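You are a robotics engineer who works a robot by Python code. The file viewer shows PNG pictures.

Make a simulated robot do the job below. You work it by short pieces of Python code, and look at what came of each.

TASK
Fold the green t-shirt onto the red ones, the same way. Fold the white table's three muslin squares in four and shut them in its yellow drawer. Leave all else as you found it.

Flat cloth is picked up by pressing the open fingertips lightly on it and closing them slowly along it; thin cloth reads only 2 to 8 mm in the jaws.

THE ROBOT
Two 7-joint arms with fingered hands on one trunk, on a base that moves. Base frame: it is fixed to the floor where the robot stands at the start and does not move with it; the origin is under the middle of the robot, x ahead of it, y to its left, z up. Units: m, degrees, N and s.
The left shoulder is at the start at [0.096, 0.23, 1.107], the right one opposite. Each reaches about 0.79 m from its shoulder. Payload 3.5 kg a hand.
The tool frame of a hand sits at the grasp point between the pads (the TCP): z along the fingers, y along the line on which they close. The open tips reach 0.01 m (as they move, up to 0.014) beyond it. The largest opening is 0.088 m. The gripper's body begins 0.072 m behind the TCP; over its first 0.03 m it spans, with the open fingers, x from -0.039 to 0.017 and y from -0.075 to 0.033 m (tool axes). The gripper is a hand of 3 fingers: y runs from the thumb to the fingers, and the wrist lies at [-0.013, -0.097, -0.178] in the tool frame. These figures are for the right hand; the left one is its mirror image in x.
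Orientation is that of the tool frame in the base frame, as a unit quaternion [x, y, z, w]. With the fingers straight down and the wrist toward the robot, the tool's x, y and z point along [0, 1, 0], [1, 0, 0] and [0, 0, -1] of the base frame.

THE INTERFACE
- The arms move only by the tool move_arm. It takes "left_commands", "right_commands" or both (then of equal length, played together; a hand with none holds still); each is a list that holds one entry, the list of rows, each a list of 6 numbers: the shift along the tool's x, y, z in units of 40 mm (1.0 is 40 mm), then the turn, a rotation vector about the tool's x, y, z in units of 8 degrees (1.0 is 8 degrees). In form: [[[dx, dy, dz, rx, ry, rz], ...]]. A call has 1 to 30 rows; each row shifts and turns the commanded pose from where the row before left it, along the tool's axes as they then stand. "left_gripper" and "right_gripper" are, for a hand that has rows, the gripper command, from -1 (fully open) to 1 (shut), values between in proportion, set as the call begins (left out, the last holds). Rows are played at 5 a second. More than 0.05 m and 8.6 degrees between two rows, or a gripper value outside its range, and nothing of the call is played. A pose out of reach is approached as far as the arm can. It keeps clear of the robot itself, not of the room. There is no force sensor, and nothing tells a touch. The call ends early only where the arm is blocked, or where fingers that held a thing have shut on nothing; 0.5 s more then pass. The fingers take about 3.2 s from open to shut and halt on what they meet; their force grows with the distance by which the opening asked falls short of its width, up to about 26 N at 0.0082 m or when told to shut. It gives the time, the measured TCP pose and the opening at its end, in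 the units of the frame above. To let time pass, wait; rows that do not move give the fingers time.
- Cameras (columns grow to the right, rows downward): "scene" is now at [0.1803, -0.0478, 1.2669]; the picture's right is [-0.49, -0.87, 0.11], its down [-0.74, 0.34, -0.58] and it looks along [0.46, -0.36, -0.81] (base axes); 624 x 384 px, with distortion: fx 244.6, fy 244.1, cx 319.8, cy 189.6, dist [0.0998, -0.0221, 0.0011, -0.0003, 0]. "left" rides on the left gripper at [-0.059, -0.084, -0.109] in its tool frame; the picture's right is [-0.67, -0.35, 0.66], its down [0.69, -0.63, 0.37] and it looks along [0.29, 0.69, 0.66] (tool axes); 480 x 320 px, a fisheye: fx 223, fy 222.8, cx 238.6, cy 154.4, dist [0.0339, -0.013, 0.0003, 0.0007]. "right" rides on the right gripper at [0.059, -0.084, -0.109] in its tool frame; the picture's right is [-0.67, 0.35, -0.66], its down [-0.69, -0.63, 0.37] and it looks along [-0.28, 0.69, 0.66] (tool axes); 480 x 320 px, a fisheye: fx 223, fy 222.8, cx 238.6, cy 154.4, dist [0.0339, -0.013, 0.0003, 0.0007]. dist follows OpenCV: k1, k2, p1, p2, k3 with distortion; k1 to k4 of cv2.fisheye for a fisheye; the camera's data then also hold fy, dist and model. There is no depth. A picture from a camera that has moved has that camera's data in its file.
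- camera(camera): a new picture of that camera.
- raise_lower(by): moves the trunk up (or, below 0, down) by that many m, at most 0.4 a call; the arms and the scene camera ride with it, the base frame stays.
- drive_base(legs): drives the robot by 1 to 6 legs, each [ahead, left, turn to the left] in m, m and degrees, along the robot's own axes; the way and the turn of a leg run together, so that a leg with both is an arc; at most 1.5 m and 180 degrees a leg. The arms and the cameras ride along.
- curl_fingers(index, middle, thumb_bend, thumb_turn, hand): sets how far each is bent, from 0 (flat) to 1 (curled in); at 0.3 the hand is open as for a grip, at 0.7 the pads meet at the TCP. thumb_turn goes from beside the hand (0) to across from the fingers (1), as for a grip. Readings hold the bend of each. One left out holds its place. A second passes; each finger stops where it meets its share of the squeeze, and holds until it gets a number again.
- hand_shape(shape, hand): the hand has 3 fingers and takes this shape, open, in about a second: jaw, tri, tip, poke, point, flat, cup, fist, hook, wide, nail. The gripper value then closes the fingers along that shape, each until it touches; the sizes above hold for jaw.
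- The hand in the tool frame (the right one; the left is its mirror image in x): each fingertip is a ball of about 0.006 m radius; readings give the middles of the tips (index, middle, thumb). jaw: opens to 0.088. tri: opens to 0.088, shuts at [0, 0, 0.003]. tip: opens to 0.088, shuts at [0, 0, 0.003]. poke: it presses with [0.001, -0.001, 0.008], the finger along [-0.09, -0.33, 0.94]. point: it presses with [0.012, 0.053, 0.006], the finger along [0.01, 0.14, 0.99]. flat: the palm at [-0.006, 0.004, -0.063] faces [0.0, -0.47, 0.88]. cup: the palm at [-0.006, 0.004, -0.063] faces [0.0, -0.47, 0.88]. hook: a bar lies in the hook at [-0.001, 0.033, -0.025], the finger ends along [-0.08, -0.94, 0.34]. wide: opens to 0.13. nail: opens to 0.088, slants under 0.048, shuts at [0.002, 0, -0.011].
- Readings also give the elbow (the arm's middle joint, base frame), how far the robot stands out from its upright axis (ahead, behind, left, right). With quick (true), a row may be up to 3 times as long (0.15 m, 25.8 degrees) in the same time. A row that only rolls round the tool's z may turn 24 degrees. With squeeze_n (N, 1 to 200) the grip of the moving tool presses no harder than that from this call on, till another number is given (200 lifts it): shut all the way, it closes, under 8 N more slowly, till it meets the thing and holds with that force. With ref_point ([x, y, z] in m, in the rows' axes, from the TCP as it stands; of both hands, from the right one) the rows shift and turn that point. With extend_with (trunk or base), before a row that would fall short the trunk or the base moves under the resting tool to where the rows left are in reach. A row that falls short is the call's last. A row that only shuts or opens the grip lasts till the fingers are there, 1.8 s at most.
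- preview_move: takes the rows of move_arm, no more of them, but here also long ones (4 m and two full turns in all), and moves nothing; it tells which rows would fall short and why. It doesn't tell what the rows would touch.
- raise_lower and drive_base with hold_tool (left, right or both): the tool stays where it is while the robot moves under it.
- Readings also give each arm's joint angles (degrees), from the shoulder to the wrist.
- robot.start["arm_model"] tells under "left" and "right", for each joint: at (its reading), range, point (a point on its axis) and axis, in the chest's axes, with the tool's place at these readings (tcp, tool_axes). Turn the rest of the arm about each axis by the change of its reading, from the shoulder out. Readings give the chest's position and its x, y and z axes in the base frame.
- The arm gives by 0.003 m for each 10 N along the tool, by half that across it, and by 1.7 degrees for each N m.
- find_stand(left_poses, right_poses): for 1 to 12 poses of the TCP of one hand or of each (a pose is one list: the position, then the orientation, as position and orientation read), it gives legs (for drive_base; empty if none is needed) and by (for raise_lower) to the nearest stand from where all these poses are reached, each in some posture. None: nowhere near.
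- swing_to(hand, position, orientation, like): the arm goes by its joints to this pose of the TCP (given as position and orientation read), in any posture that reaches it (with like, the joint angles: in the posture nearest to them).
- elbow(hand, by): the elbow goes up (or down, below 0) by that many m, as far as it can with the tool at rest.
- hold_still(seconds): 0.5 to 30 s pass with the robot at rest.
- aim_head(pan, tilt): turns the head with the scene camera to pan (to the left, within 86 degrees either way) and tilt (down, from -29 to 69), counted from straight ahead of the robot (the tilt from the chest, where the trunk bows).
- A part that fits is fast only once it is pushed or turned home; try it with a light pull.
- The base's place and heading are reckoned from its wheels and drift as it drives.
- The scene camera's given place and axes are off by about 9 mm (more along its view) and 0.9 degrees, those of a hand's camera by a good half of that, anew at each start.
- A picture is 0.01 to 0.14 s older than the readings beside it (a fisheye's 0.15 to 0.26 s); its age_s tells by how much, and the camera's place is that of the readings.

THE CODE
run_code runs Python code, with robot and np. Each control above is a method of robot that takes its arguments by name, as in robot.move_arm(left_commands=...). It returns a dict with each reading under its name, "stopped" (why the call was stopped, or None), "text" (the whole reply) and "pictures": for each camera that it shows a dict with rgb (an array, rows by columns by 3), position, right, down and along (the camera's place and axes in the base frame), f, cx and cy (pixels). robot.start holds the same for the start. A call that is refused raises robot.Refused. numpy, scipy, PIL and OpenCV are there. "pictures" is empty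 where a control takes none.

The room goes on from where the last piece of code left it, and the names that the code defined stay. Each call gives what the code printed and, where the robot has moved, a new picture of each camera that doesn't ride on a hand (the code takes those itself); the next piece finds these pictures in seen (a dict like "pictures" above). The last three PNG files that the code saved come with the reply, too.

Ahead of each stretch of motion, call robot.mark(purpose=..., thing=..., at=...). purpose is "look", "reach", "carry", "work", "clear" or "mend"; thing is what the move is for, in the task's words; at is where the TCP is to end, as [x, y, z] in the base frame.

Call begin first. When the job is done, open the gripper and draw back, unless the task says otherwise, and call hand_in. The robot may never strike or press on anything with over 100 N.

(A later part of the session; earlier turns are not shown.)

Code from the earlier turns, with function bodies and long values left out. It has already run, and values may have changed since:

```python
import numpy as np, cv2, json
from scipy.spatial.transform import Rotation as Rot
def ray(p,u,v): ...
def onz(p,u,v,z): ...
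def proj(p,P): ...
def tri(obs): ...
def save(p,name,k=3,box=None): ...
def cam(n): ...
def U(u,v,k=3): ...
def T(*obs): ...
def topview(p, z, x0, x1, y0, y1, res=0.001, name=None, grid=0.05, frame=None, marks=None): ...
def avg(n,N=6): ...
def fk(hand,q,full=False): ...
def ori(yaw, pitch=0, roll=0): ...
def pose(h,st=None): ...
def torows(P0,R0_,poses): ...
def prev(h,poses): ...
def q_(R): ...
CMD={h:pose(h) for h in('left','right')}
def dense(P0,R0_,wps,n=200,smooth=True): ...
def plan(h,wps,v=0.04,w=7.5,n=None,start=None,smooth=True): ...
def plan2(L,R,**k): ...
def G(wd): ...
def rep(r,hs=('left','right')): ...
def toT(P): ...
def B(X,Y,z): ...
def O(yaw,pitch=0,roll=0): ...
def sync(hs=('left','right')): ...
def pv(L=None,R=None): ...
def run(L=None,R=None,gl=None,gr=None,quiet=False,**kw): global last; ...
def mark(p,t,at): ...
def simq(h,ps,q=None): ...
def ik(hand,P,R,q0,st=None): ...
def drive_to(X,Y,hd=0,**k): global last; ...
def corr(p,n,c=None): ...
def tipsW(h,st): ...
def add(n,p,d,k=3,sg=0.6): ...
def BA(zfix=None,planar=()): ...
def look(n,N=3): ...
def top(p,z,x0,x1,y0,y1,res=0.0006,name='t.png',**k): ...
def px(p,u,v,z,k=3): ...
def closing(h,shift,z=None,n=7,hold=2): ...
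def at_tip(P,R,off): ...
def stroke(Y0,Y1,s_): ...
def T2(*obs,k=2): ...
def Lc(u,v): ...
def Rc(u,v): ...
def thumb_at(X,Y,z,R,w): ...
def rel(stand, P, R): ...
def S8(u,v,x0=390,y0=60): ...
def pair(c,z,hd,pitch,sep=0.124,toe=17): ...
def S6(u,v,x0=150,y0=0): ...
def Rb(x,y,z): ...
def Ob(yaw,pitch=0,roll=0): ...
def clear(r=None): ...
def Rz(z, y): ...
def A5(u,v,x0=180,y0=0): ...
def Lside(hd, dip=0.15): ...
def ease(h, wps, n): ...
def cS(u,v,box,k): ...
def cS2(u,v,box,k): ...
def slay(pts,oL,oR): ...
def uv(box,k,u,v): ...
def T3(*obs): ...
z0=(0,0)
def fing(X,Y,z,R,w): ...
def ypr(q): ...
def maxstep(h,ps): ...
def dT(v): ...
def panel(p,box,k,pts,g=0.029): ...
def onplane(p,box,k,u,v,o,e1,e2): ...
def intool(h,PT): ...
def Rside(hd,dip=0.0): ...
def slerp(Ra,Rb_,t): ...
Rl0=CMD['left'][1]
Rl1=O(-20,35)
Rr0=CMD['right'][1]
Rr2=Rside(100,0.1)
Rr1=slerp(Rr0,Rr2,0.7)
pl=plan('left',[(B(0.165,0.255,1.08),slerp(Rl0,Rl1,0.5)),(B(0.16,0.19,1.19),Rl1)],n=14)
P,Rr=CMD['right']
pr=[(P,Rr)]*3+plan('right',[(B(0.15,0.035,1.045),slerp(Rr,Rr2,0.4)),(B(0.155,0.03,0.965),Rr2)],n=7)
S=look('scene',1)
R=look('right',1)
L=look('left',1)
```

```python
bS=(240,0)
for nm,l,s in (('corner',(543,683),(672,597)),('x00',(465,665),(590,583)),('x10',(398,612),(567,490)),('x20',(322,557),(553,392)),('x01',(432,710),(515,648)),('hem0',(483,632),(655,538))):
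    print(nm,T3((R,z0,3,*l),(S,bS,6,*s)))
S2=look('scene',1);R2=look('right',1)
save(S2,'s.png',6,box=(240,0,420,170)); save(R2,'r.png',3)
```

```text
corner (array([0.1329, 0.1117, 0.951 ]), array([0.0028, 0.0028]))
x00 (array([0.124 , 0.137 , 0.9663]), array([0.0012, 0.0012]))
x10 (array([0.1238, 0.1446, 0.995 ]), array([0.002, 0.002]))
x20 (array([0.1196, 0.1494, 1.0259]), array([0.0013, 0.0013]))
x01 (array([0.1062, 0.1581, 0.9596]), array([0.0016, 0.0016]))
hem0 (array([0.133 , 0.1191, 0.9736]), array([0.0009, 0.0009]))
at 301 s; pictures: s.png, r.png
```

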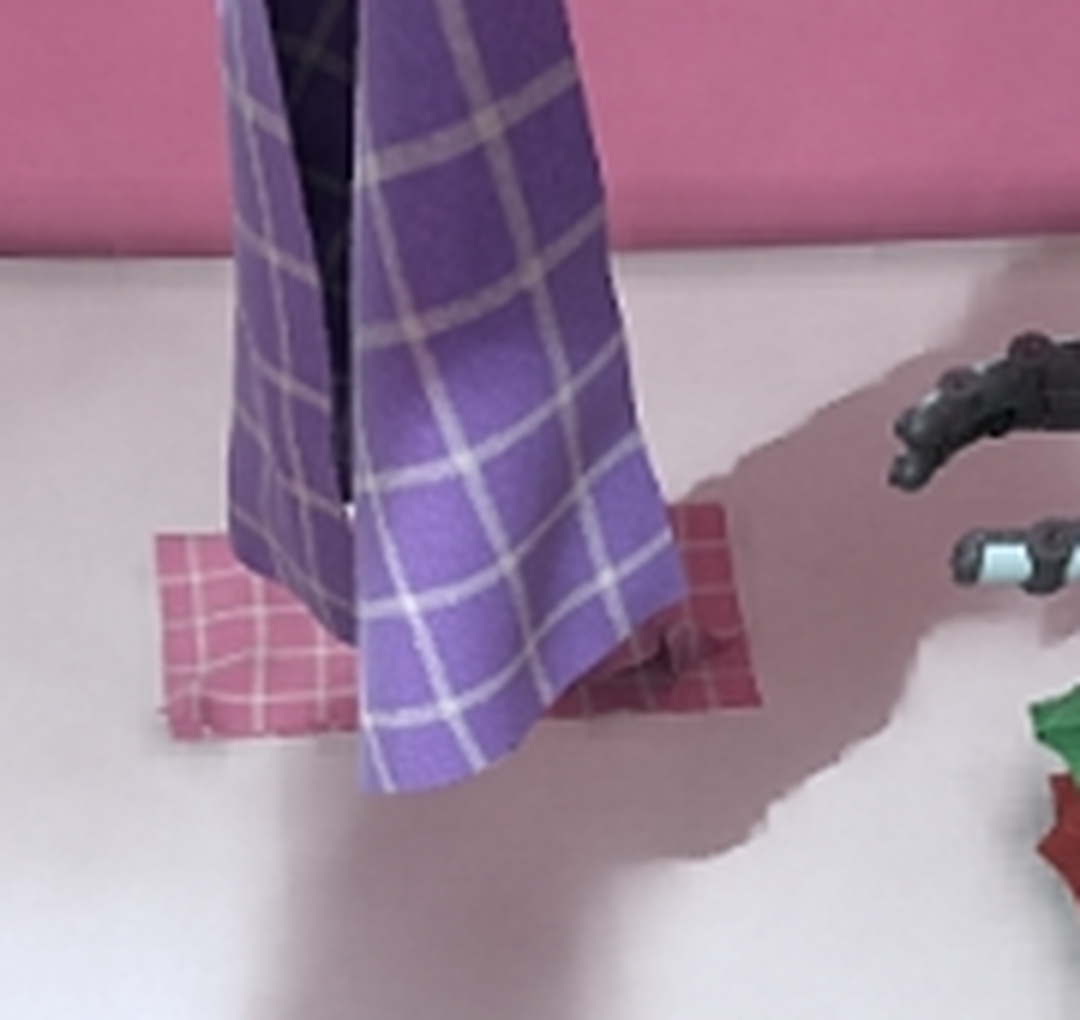

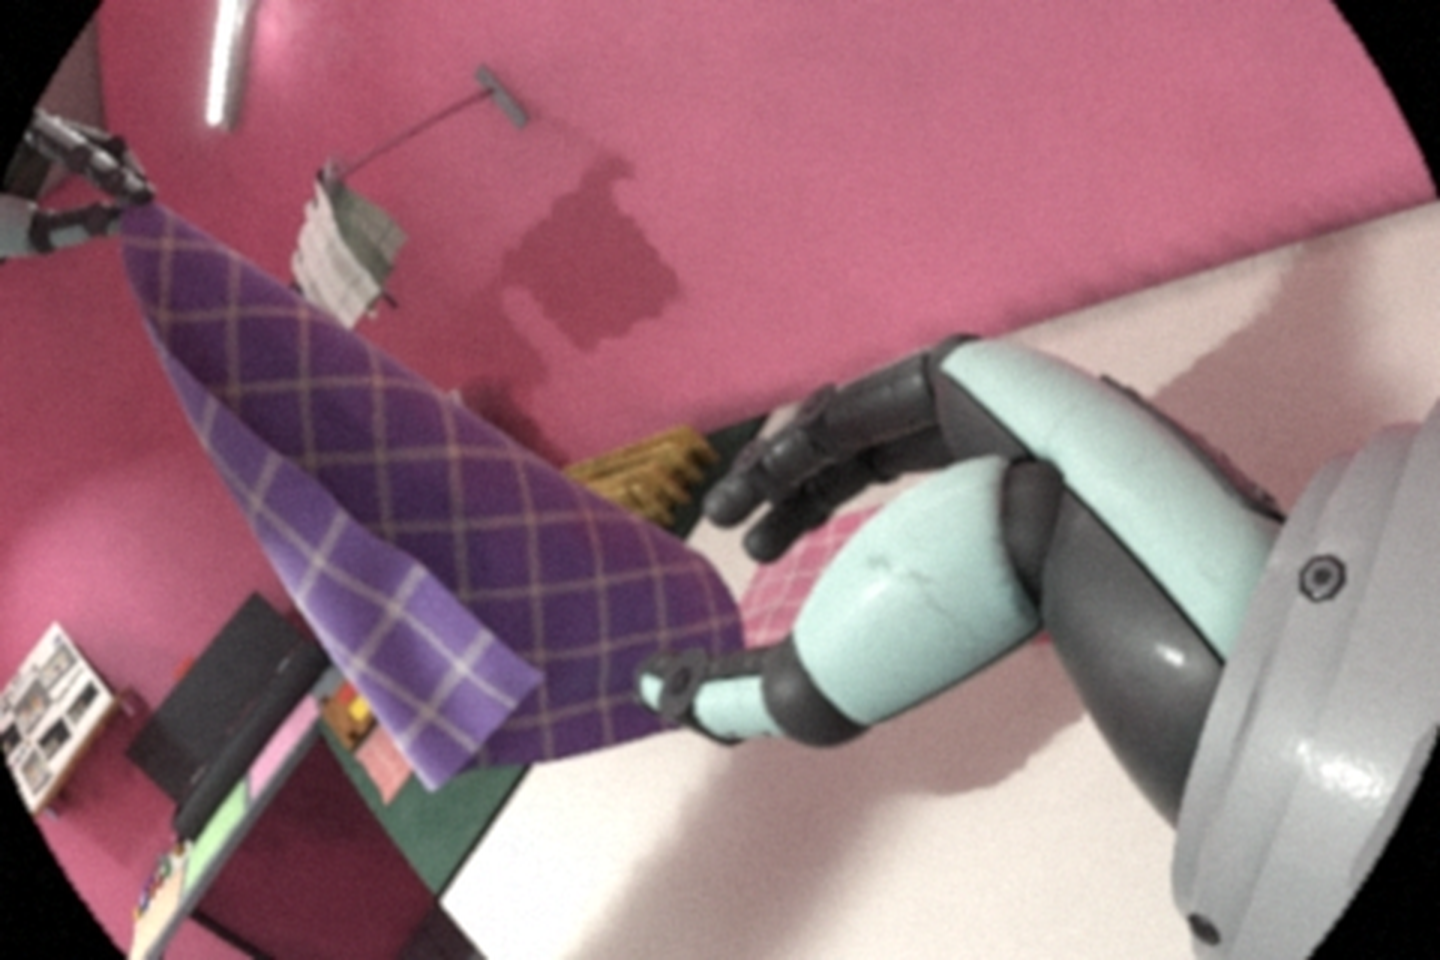

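```python
Rr=Rside(112,0)
pr=plan('right',[(B(0.145,0.085,0.968),Rr),(B(0.1285,0.127,0.968),Rr)],v=0.02)
if pv(R=pr): run(R=pr); clear()
S=look('scene',1);R=look('right',1)
save(S,'s.png',6,box=(240,0,420,170)); save(R,'r.png',3)
```

```text
every row is in reach
right tbl [0.1281 0.1268 0.969 ] err mm [-0.5 -0.1  1. ] deg 0.1 w 0.0352 q [104, 62, -117, 101, 53, 51, 99]
left elbow [-0.181  0.475  1.377] wrist [-0.01   0.265  1.282]
right elbow [-0.048 -0.237  1.141] wrist [ 0.103 -0.073  0.96 ]
at 303 s; pictures: scene, s.png, r.png
```

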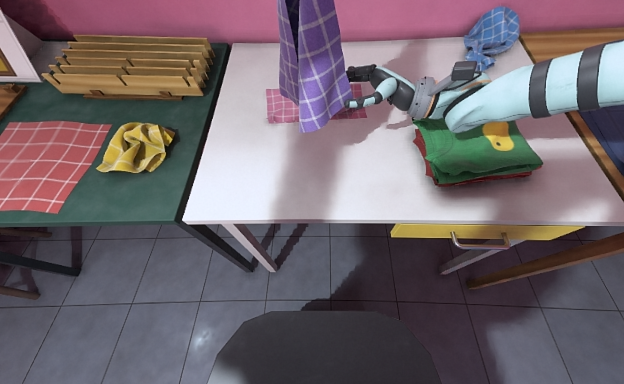

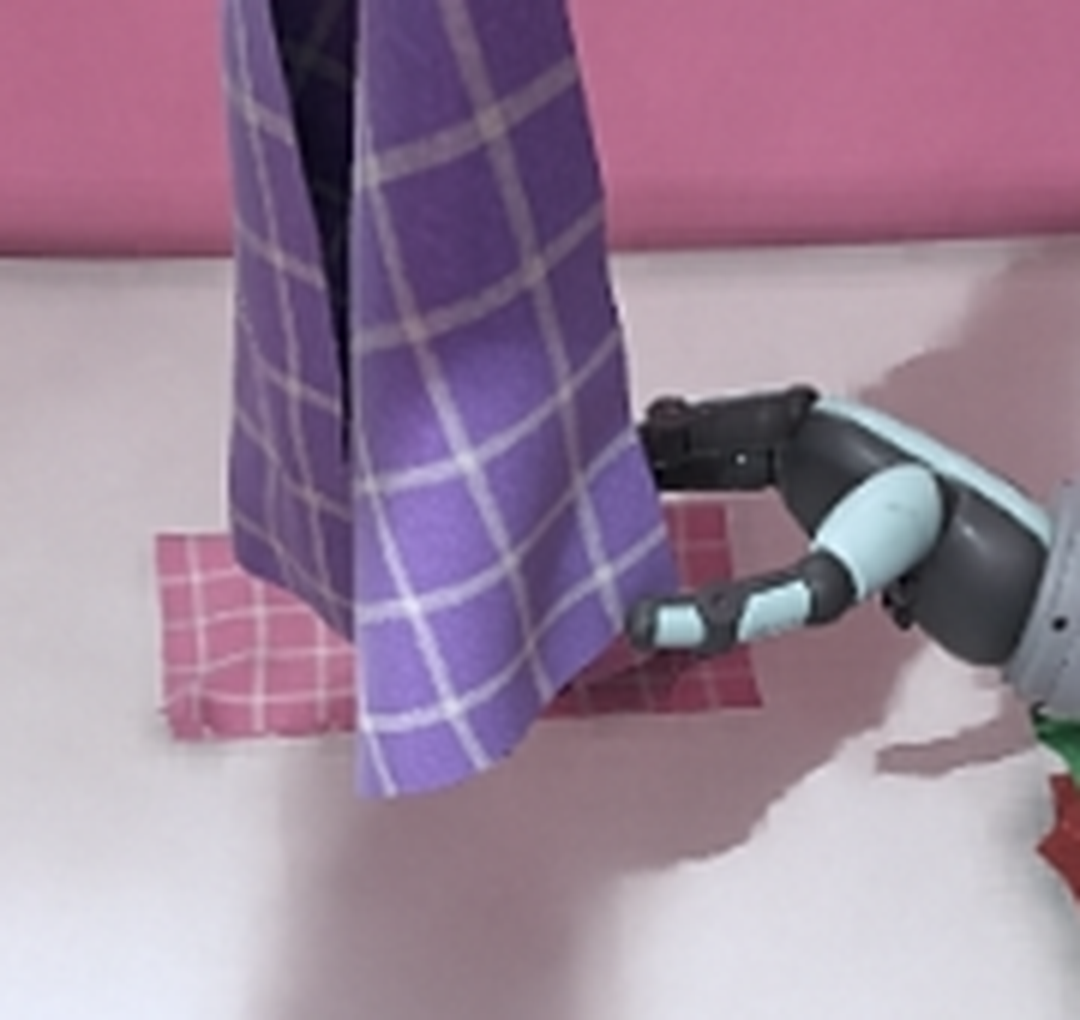

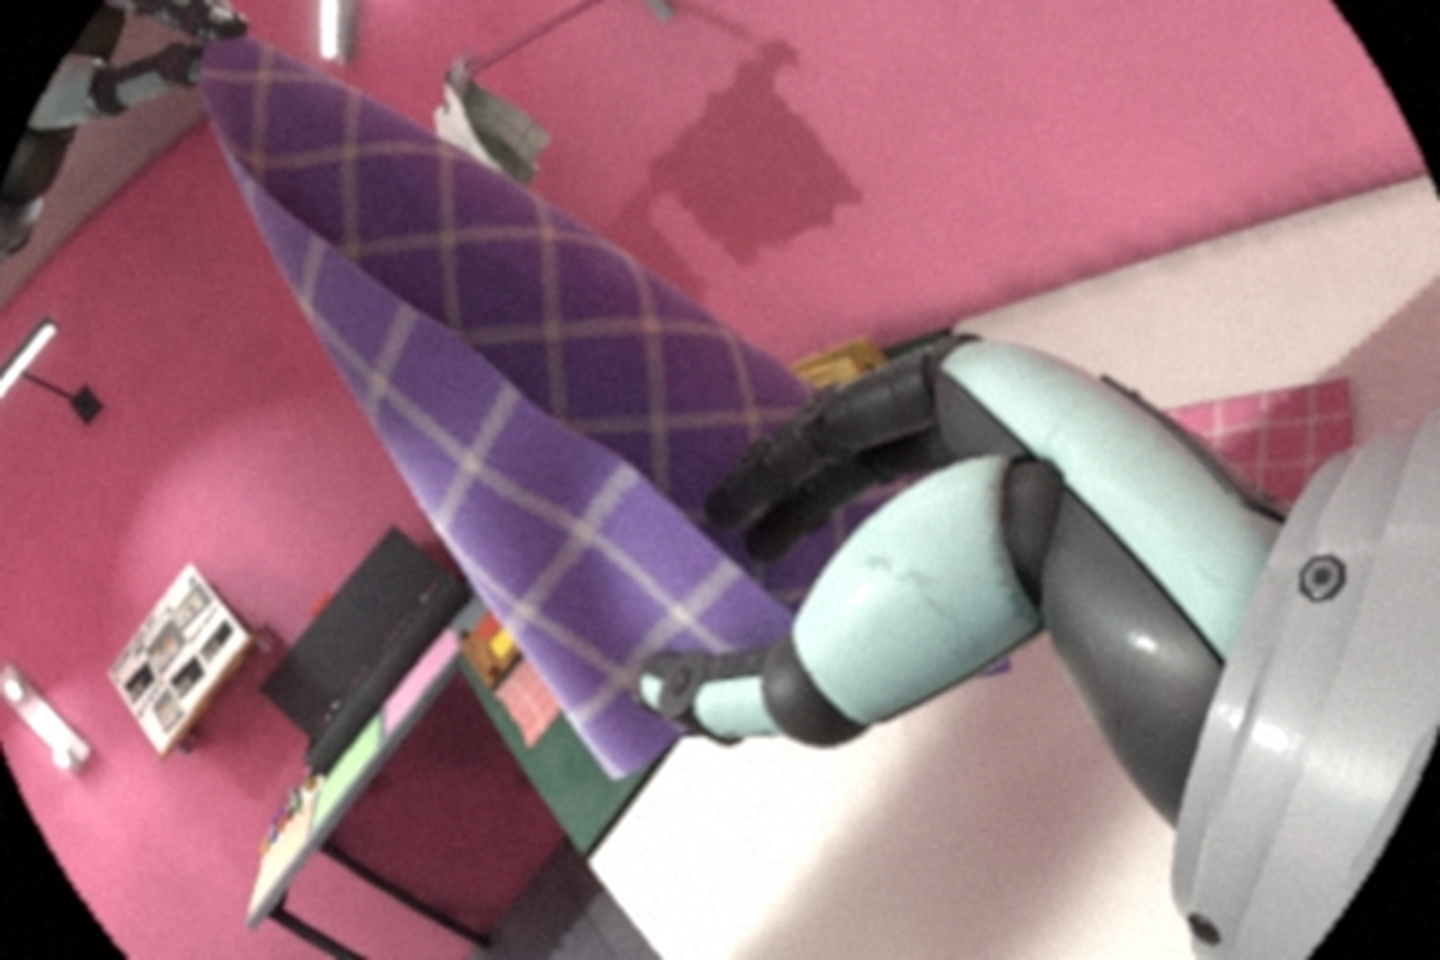

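```python
run(R=[CMD['right']]*2,gr=1,quiet=True)
mark('work','purple muslin square',B(0.108,0.06,1.05))
Yc=0.178;sep=0.229
Rl0=CMD['left'][1];Rr0=CMD['right'][1];Rl1=O(-20,15);Rr1=O(20,15)
Pl0=toT(CMD['left'][0]);Pr0=toT(CMD['right'][0])
c0=(Pl0+Pr0)/2;d0=Pl0-Pr0;c1=np.array([0.108,Yc,1.05]);d1=np.array([0,sep,0])
n=15;pl=[];pr=[]
for i in range(1,n+1):
    t=0.75*i/n+0.25*(0.5-0.5*np.cos(np.pi*i/n))
    c=c0+(c1-c0)*t+np.array([0,0,0.02*np.sin(np.pi*t)]);d=d0*(1-t)+d1*t;d=d/np.linalg.norm(d)*(sep-0.008*np.sin(np.pi*t))
    pl.append((B(*(c+d/2)),slerp(Rl0,Rl1,t)));pr.append((B(*(c-d/2)),slerp(Rr0,Rr1,t)))
print(maxstep('left',pl),maxstep('right',pr))
if pv(L=pl,R=pr): run(L=pl,R=pr); clear()
S=look('scene',1);S=look('scene',1);R=look('right',1);L=look('left',1)
save(S,'s.png',2.5); save(R,'r.png',2); top(S,0.762,-0.05,0.5,-0.1,0.48,res=0.0007,name='t.png')
```

```text
(np.float64(0.016777983421759752), np.float64(1.5226423163382645)) (np.float64(0.010716971238738906), np.float64(6.947198402660498))
every row is in reach
left tbl [0.1066 0.2917 1.0504] err mm [-1.6 -0.5  0.4] deg 0.1 w 0.0 q [146, 78, -117, 131, 78, -52, 93]
right tbl [0.1075 0.0631 1.0504] err mm [-0.5 -0.3  0.4] deg 0.4 w 0.0 q [161, 66, -135, 130, 71, -40, 103]
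left elbow [-0.151  0.597  1.28 ] wrist [-0.023  0.353  1.199]
right elbow [-0.161 -0.208  1.335] wrist [-0.022  0.004  1.2  ]
at 310 s; pictures: scene, s.png, r.png, t.png
```

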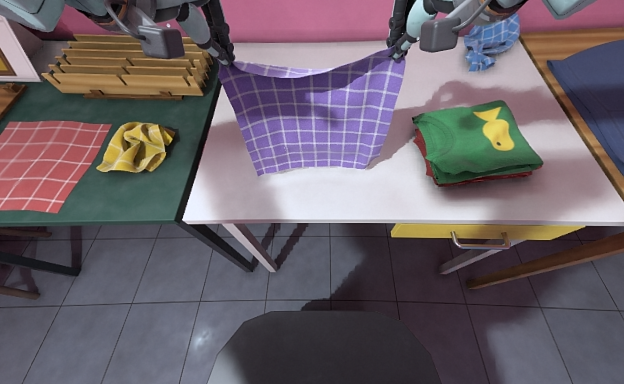

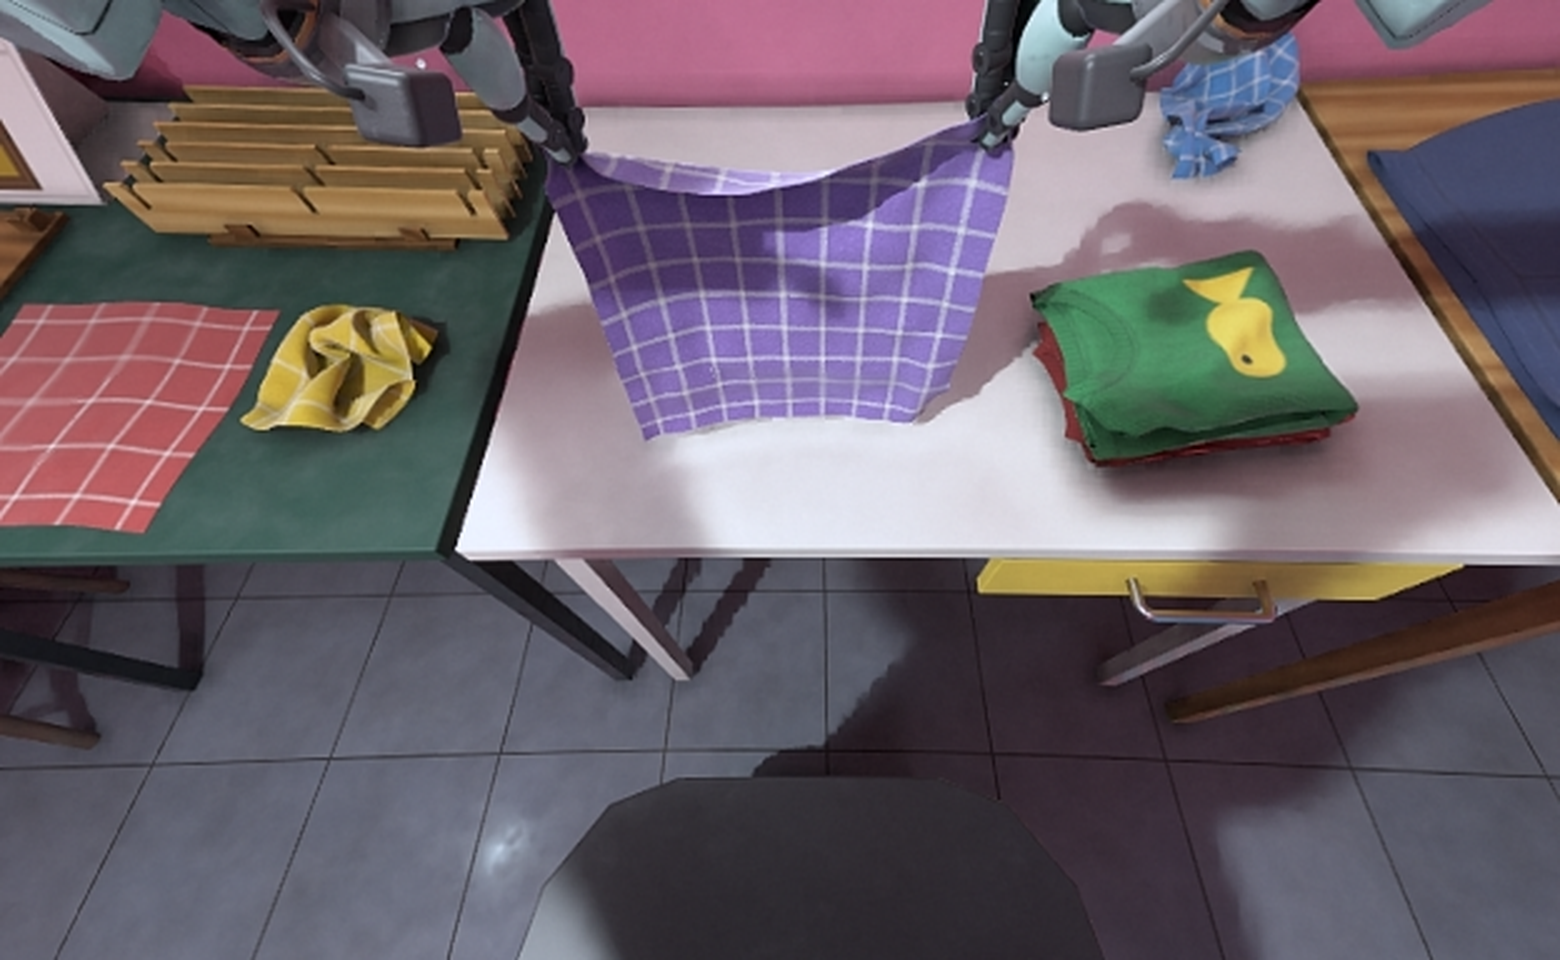

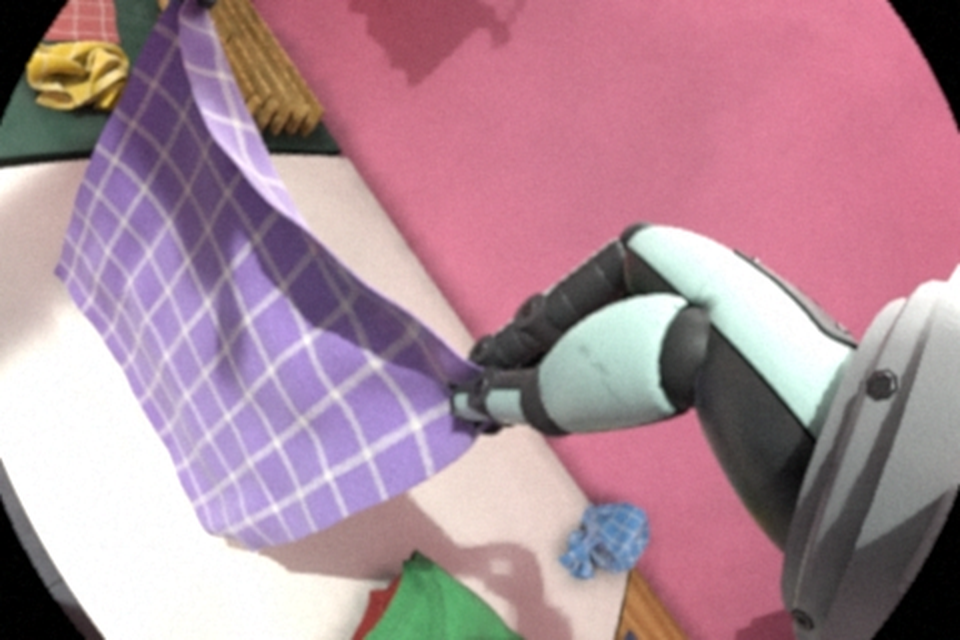

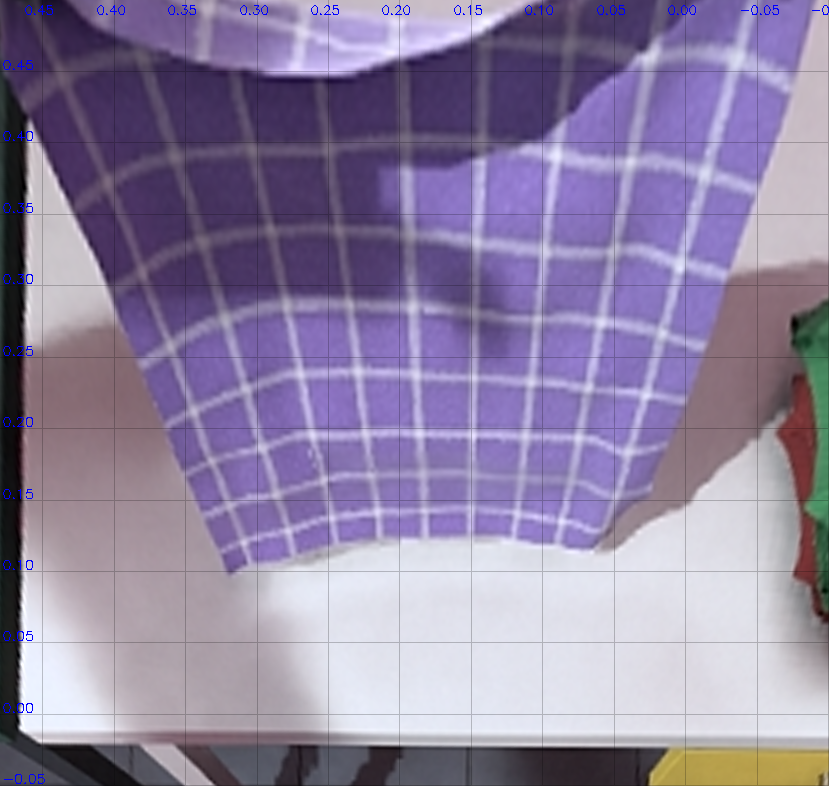

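```python
S=look('scene',3);R=look('right',3);L=look('left',3)
save(S,'s.png',7,box=(210,40,420,190)); save(R,'r.png',6,box=(10,110,210,300)); save(L,'l.png',3)
```

```text
at 310 s; pictures: s.png, r.png, l.png
```

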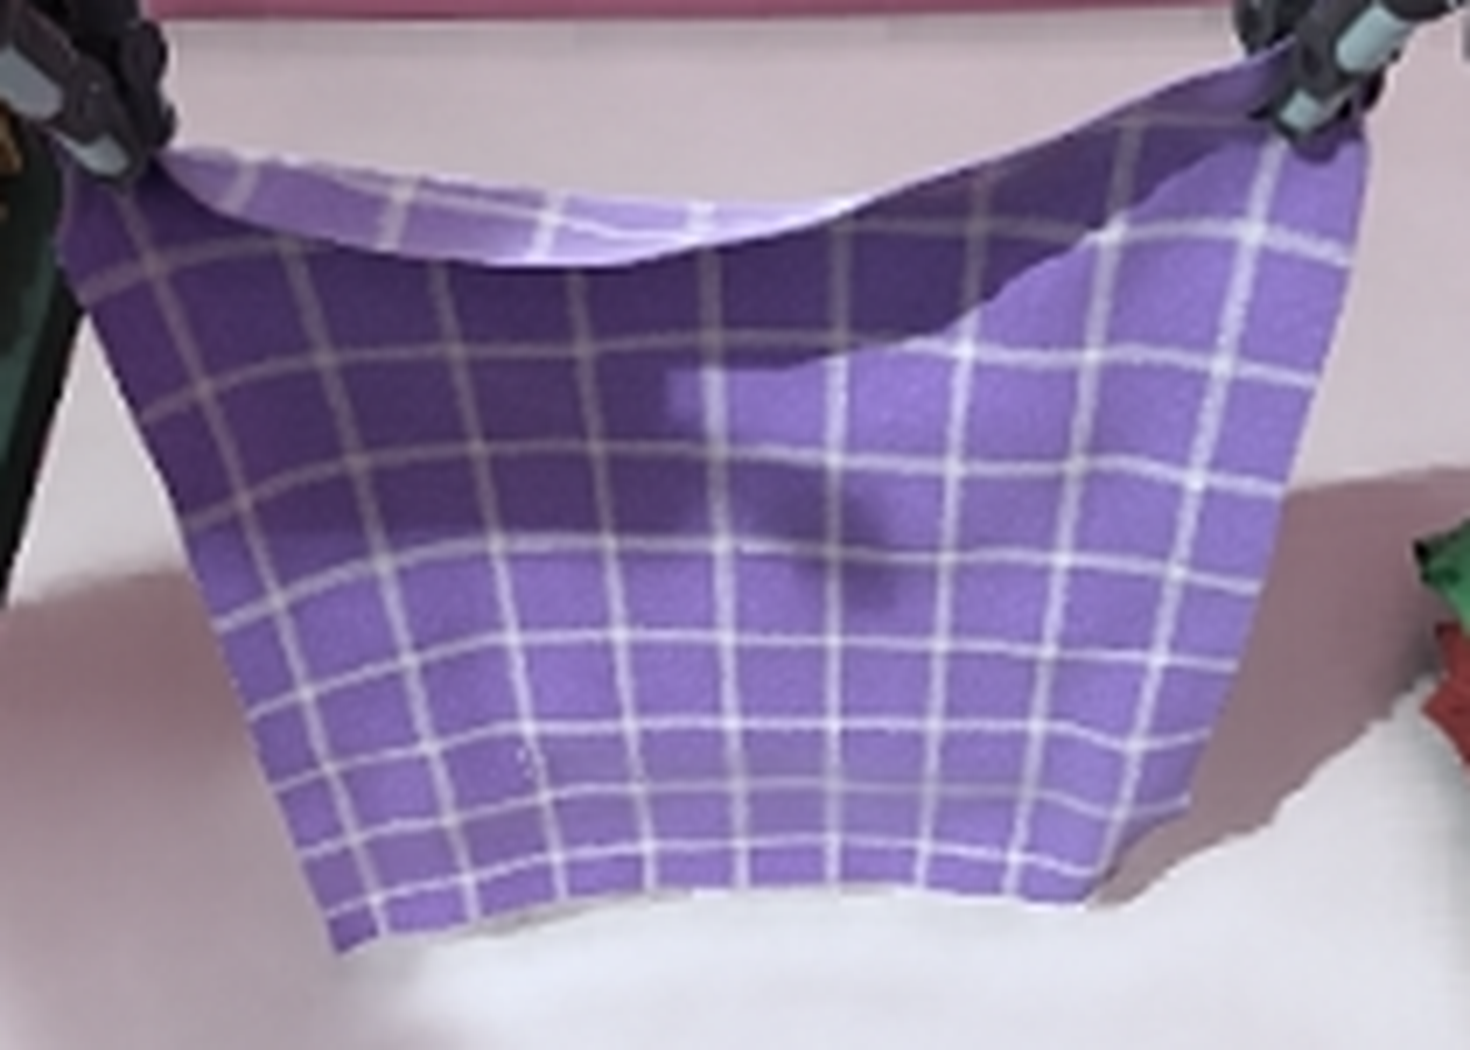

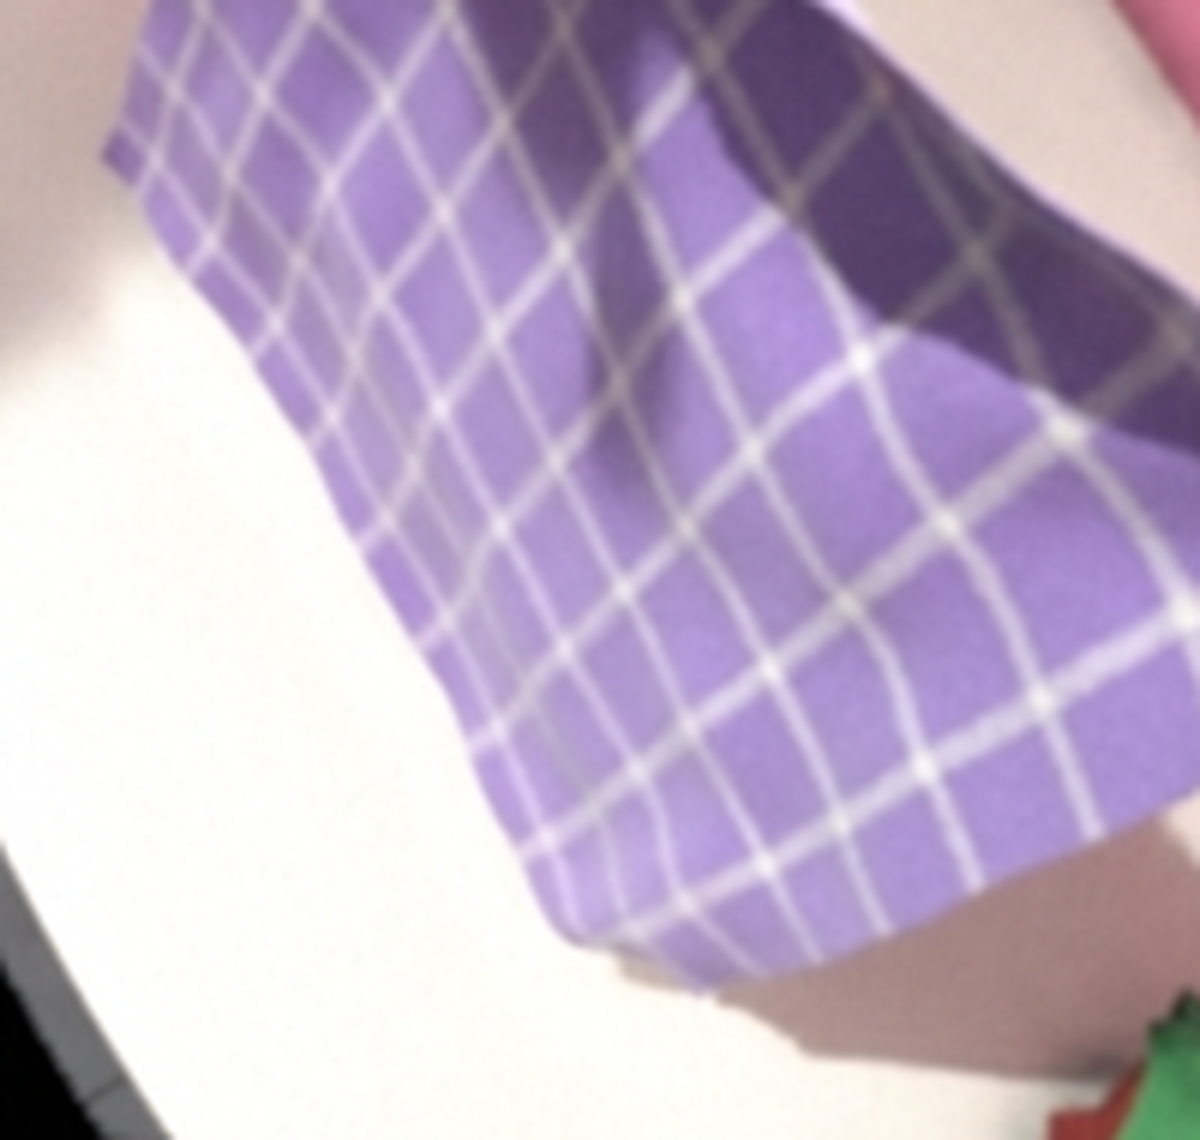

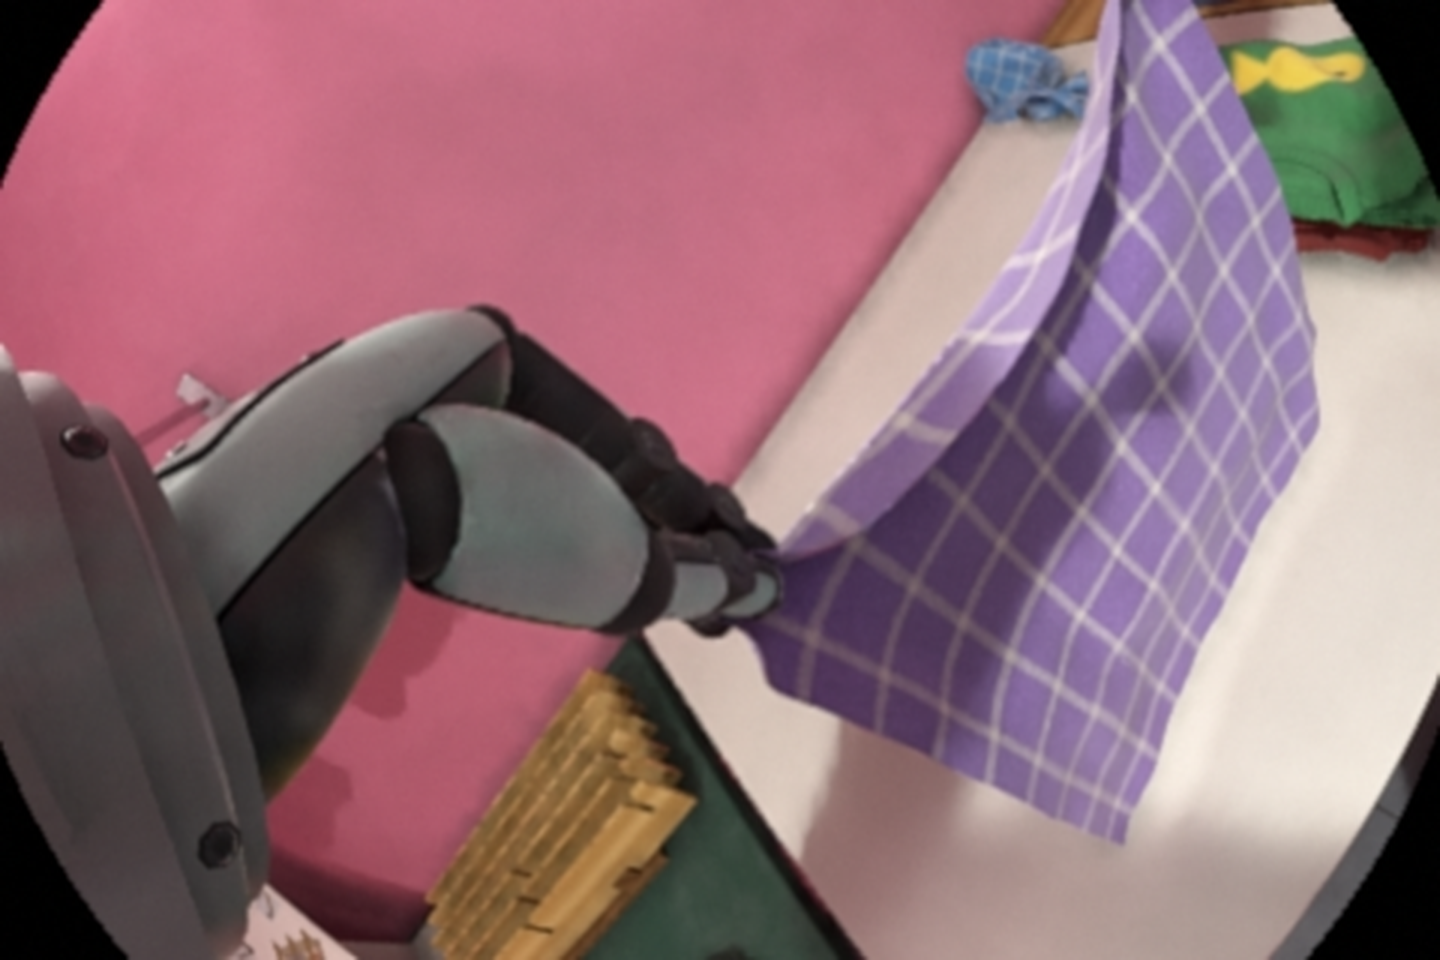

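```python
def both(pts,Yc,sep,**k):
    Lw=[(B(X,Yc+sep/2,z),O(-toe,pit)) for X,z,toe,pit in pts];Rw=[(B(X,Yc-sep/2,z),O(toe,pit)) for X,z,toe,pit in pts]
    return plan2(Lw,Rw,**k)
sep=0.235
mark('work','purple muslin square',B(0.315,0.06,0.878))
pl,pr=both([(0.04,1.045,28,0),(-0.025,1.02,34,-12),(-0.03,0.965,34,-12)],Yc,sep,v=0.022)
pl2,pr2=both([(0.04,1.045,28,0),(-0.025,1.02,34,-12),(-0.03,0.965,34,-12),(0.05,0.955,28,-2),(0.13,0.93,22,6),(0.22,0.892,20,12),(0.315,0.878,20,12)],Yc,sep,v=0.025)
print(len(pl),len(pl2),pv(L=pl2,R=pr2))
simq('left',pl);simq('right',pr)
```

```text
every row is in reach
9 23 True
left [ 166.   62. -144.  141.  104.  -32.   65.] 0.0026 [0.64 0.29 1.35]
right [ 165.   58. -141.  141.  100.  -30.   73.] 0.0 [ 0.48 -0.39  1.36]
at 310 s; pictures: scene
```

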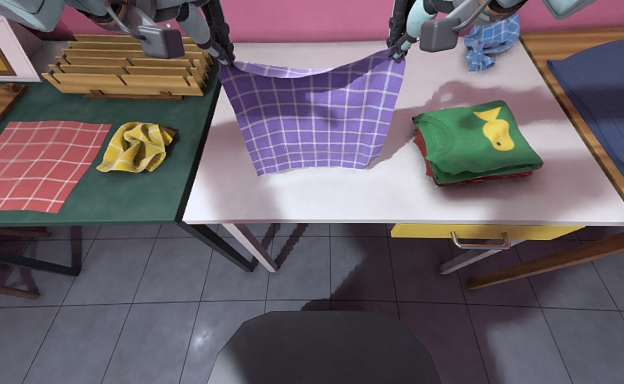

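```python
pl,pr=both([(0.04,1.048,28,0),(-0.026,1.03,34,-12),(-0.032,0.968,34,-12)],Yc,sep,v=0.018)
run(L=pl,R=pr); clear()
S=look('scene',1); save(S,'s0.png',2)
pl,pr=both([(0.05,0.957,28,-2),(0.13,0.932,22,6),(0.22,0.894,20,12),(0.312,0.878,20,12)],Yc,sep,v=0.024)
run(L=pl,R=pr); clear()
S=look('scene',1);R=look('right',1)
save(S,'s.png',2.5); top(S,0.762,-0.05,0.5,-0.1,0.48,res=0.0007,name='t.png')
```

```text
left tbl [-0.0321  0.2944  0.9678] err mm [-0.4 -1.  -0.2] deg 0.3 w 0.0 q [144, 76, -116, 144, 104, -57, 75]
right tbl [-0.0331  0.0605  0.9683] err mm [-1.   0.3  0.3] deg 0.3 w 0.0 q [142, 71, -113, 143, 103, -57, 81]
left elbow [-0.143  0.592  1.28 ] wrist [-0.075  0.339  1.163]
right elbow [-0.127 -0.236  1.287] wrist [-0.077  0.019  1.164]
left tbl [0.3116 0.2946 0.8789] err mm [-0.6 -0.8  0.9] deg 0.4 w 0.0 q [114, 48, -119, 79, 69, -22, 73]
right tbl [0.3117 0.0604 0.878 ] err mm [-0.3 -0.1  0. ] deg 0.3 w 0.0 q [113, 46, -117, 78, 70, -25, 74]
left elbow [-0.016  0.497  1.174] wrist [0.19  0.352 1.035]
right elbow [-0.011 -0.15   1.169] wrist [0.191 0.005 1.036]
at 318 s; pictures: scene, s0.png, s.png, t.png
```

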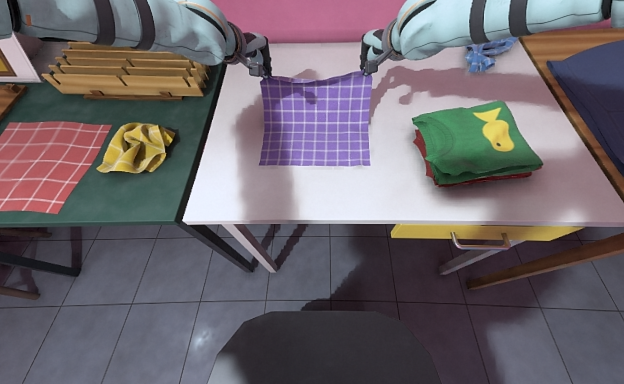

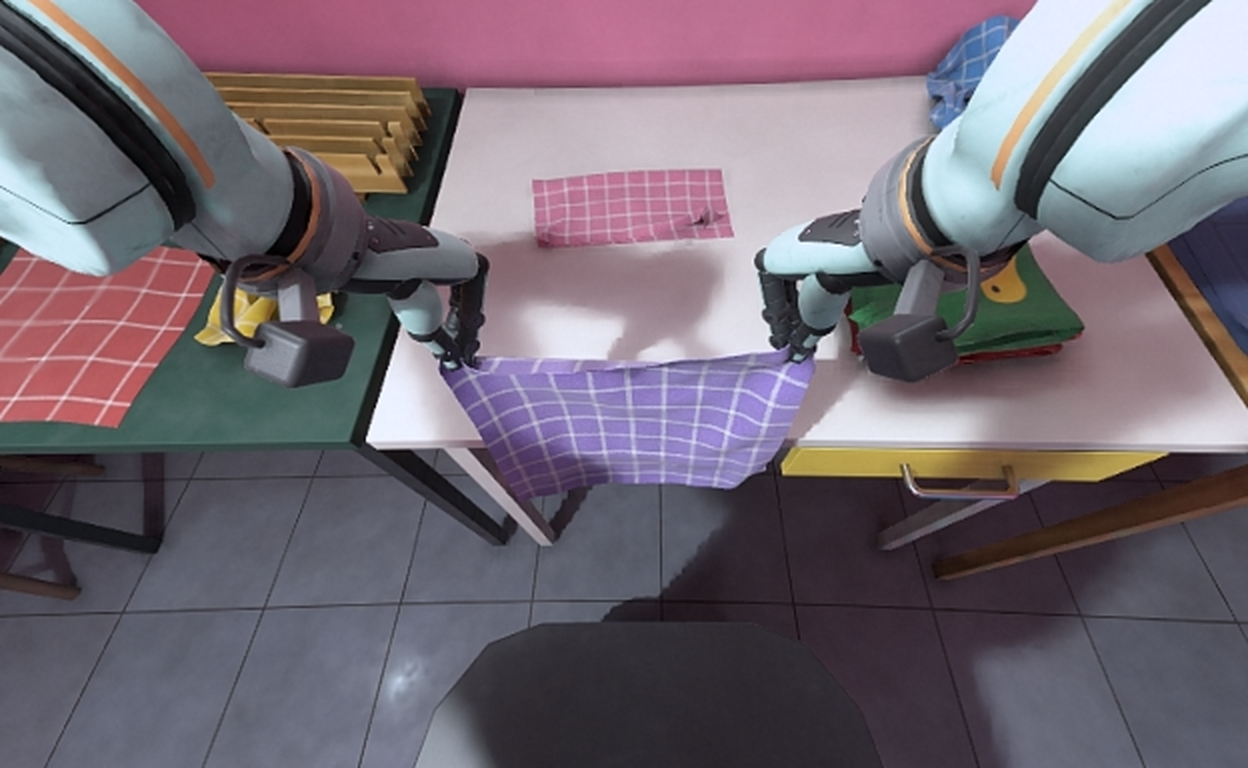

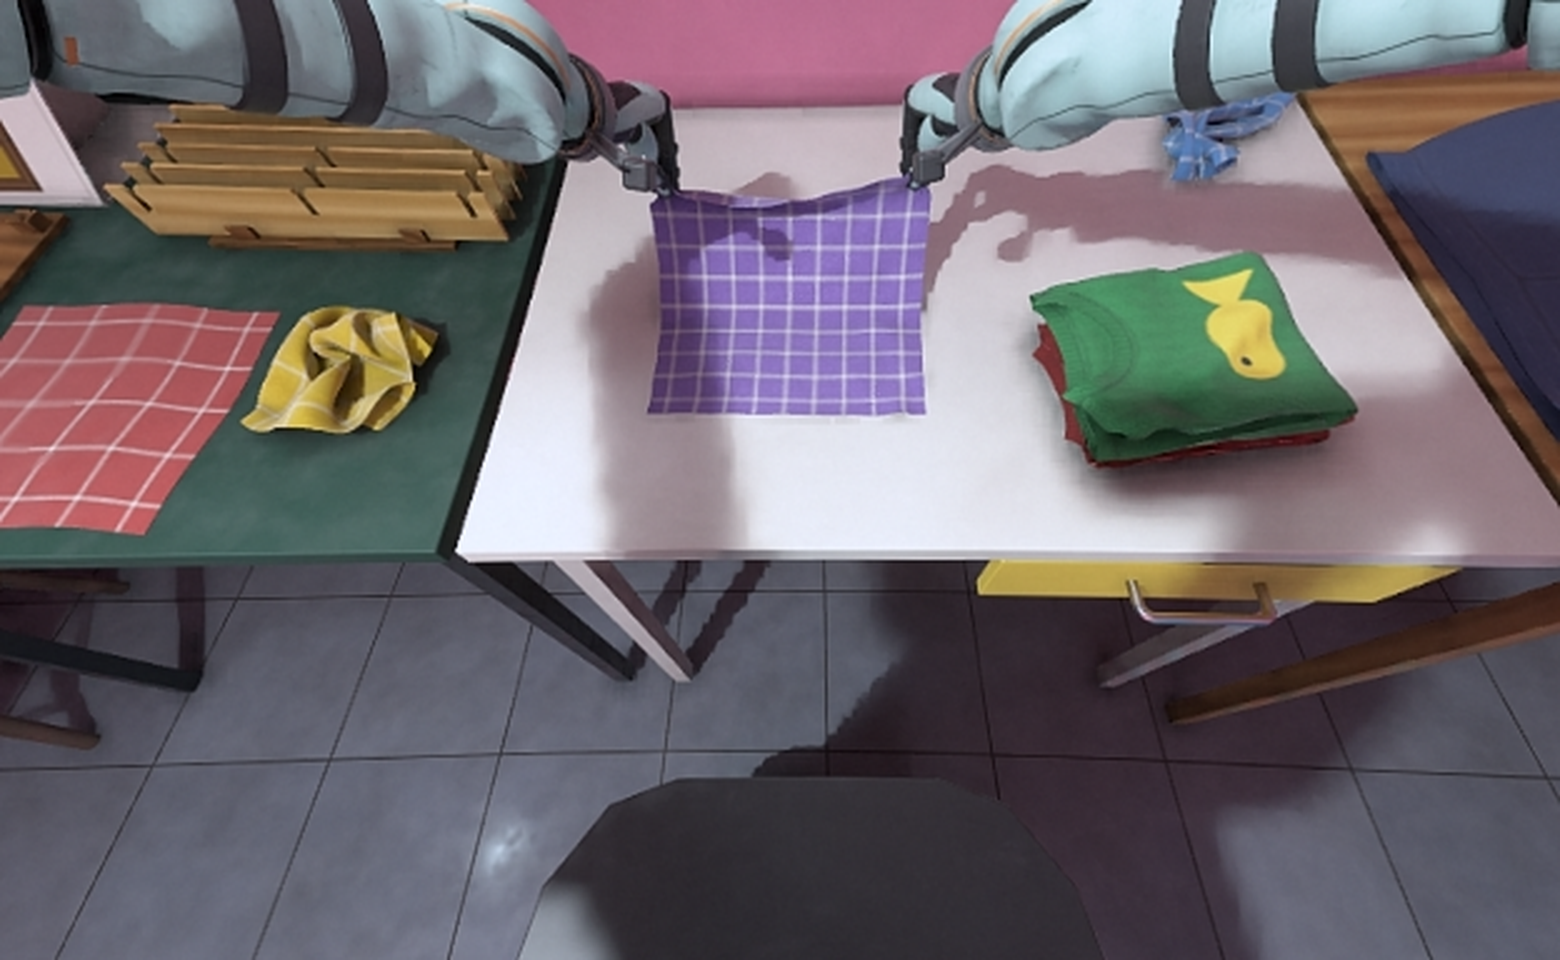

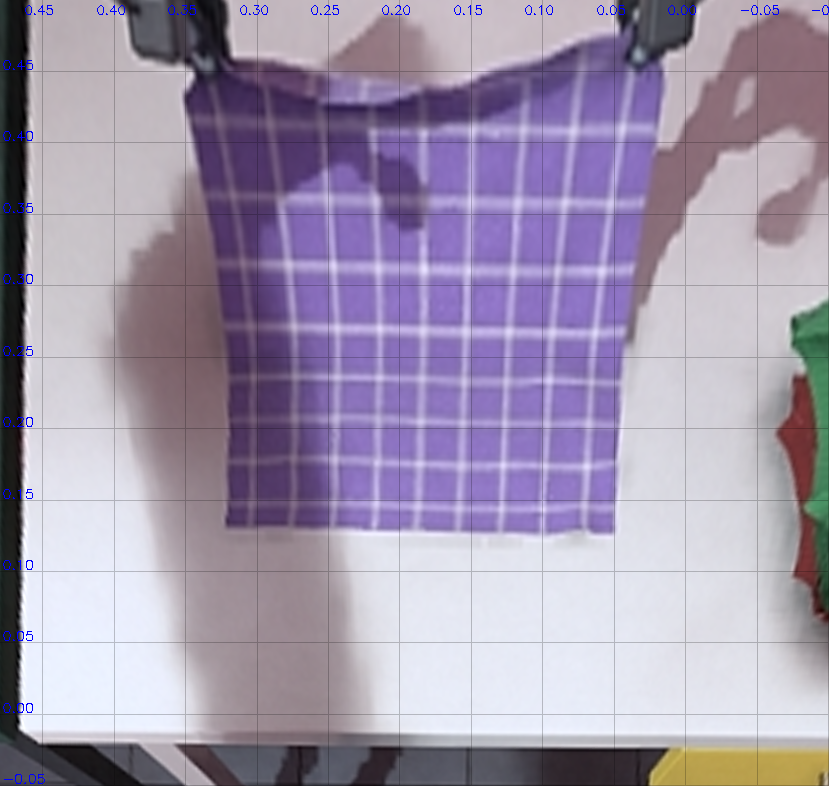

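```python
Yc=0.184
mark('work','purple muslin square',B(0.149,0.067,0.785))
pl,pr=both([(0.275,0.877,20,14),(0.222,0.851,20,26),(0.18,0.819,20,36),(0.150,0.798,20,42),(0.149,0.785,20,44)],Yc,sep,v=0.018)
if pv(L=pl,R=pr): run(L=pl,R=pr); clear()
S=look('scene',1);R=look('right',1);L=look('left',1)
top(S,0.764,-0.05,0.5,-0.1,0.48,res=0.0007,name='t.png'); save(R,'r.png',2.5); save(L,'l.png',2.5)
```

```text
every row is in reach
left tbl [0.1494 0.3007 0.7852] err mm [ 0.1 -0.9  0.2] deg 0.2 w 0.0 q [62, 61, -89, 116, -22, -68, 134]
right tbl [0.1485 0.0664 0.7855] err mm [-0.5  0.1  0.5] deg 0.5 w 0.0 q [68, 56, -93, 116, -17, -74, 136]
left elbow [-0.105  0.618  0.99 ] wrist [-0.03   0.38   0.848]
right elbow [-0.079 -0.256  0.991] wrist [-0.03  -0.011  0.849]
at 322 s; pictures: scene, t.png, r.png, l.png
```

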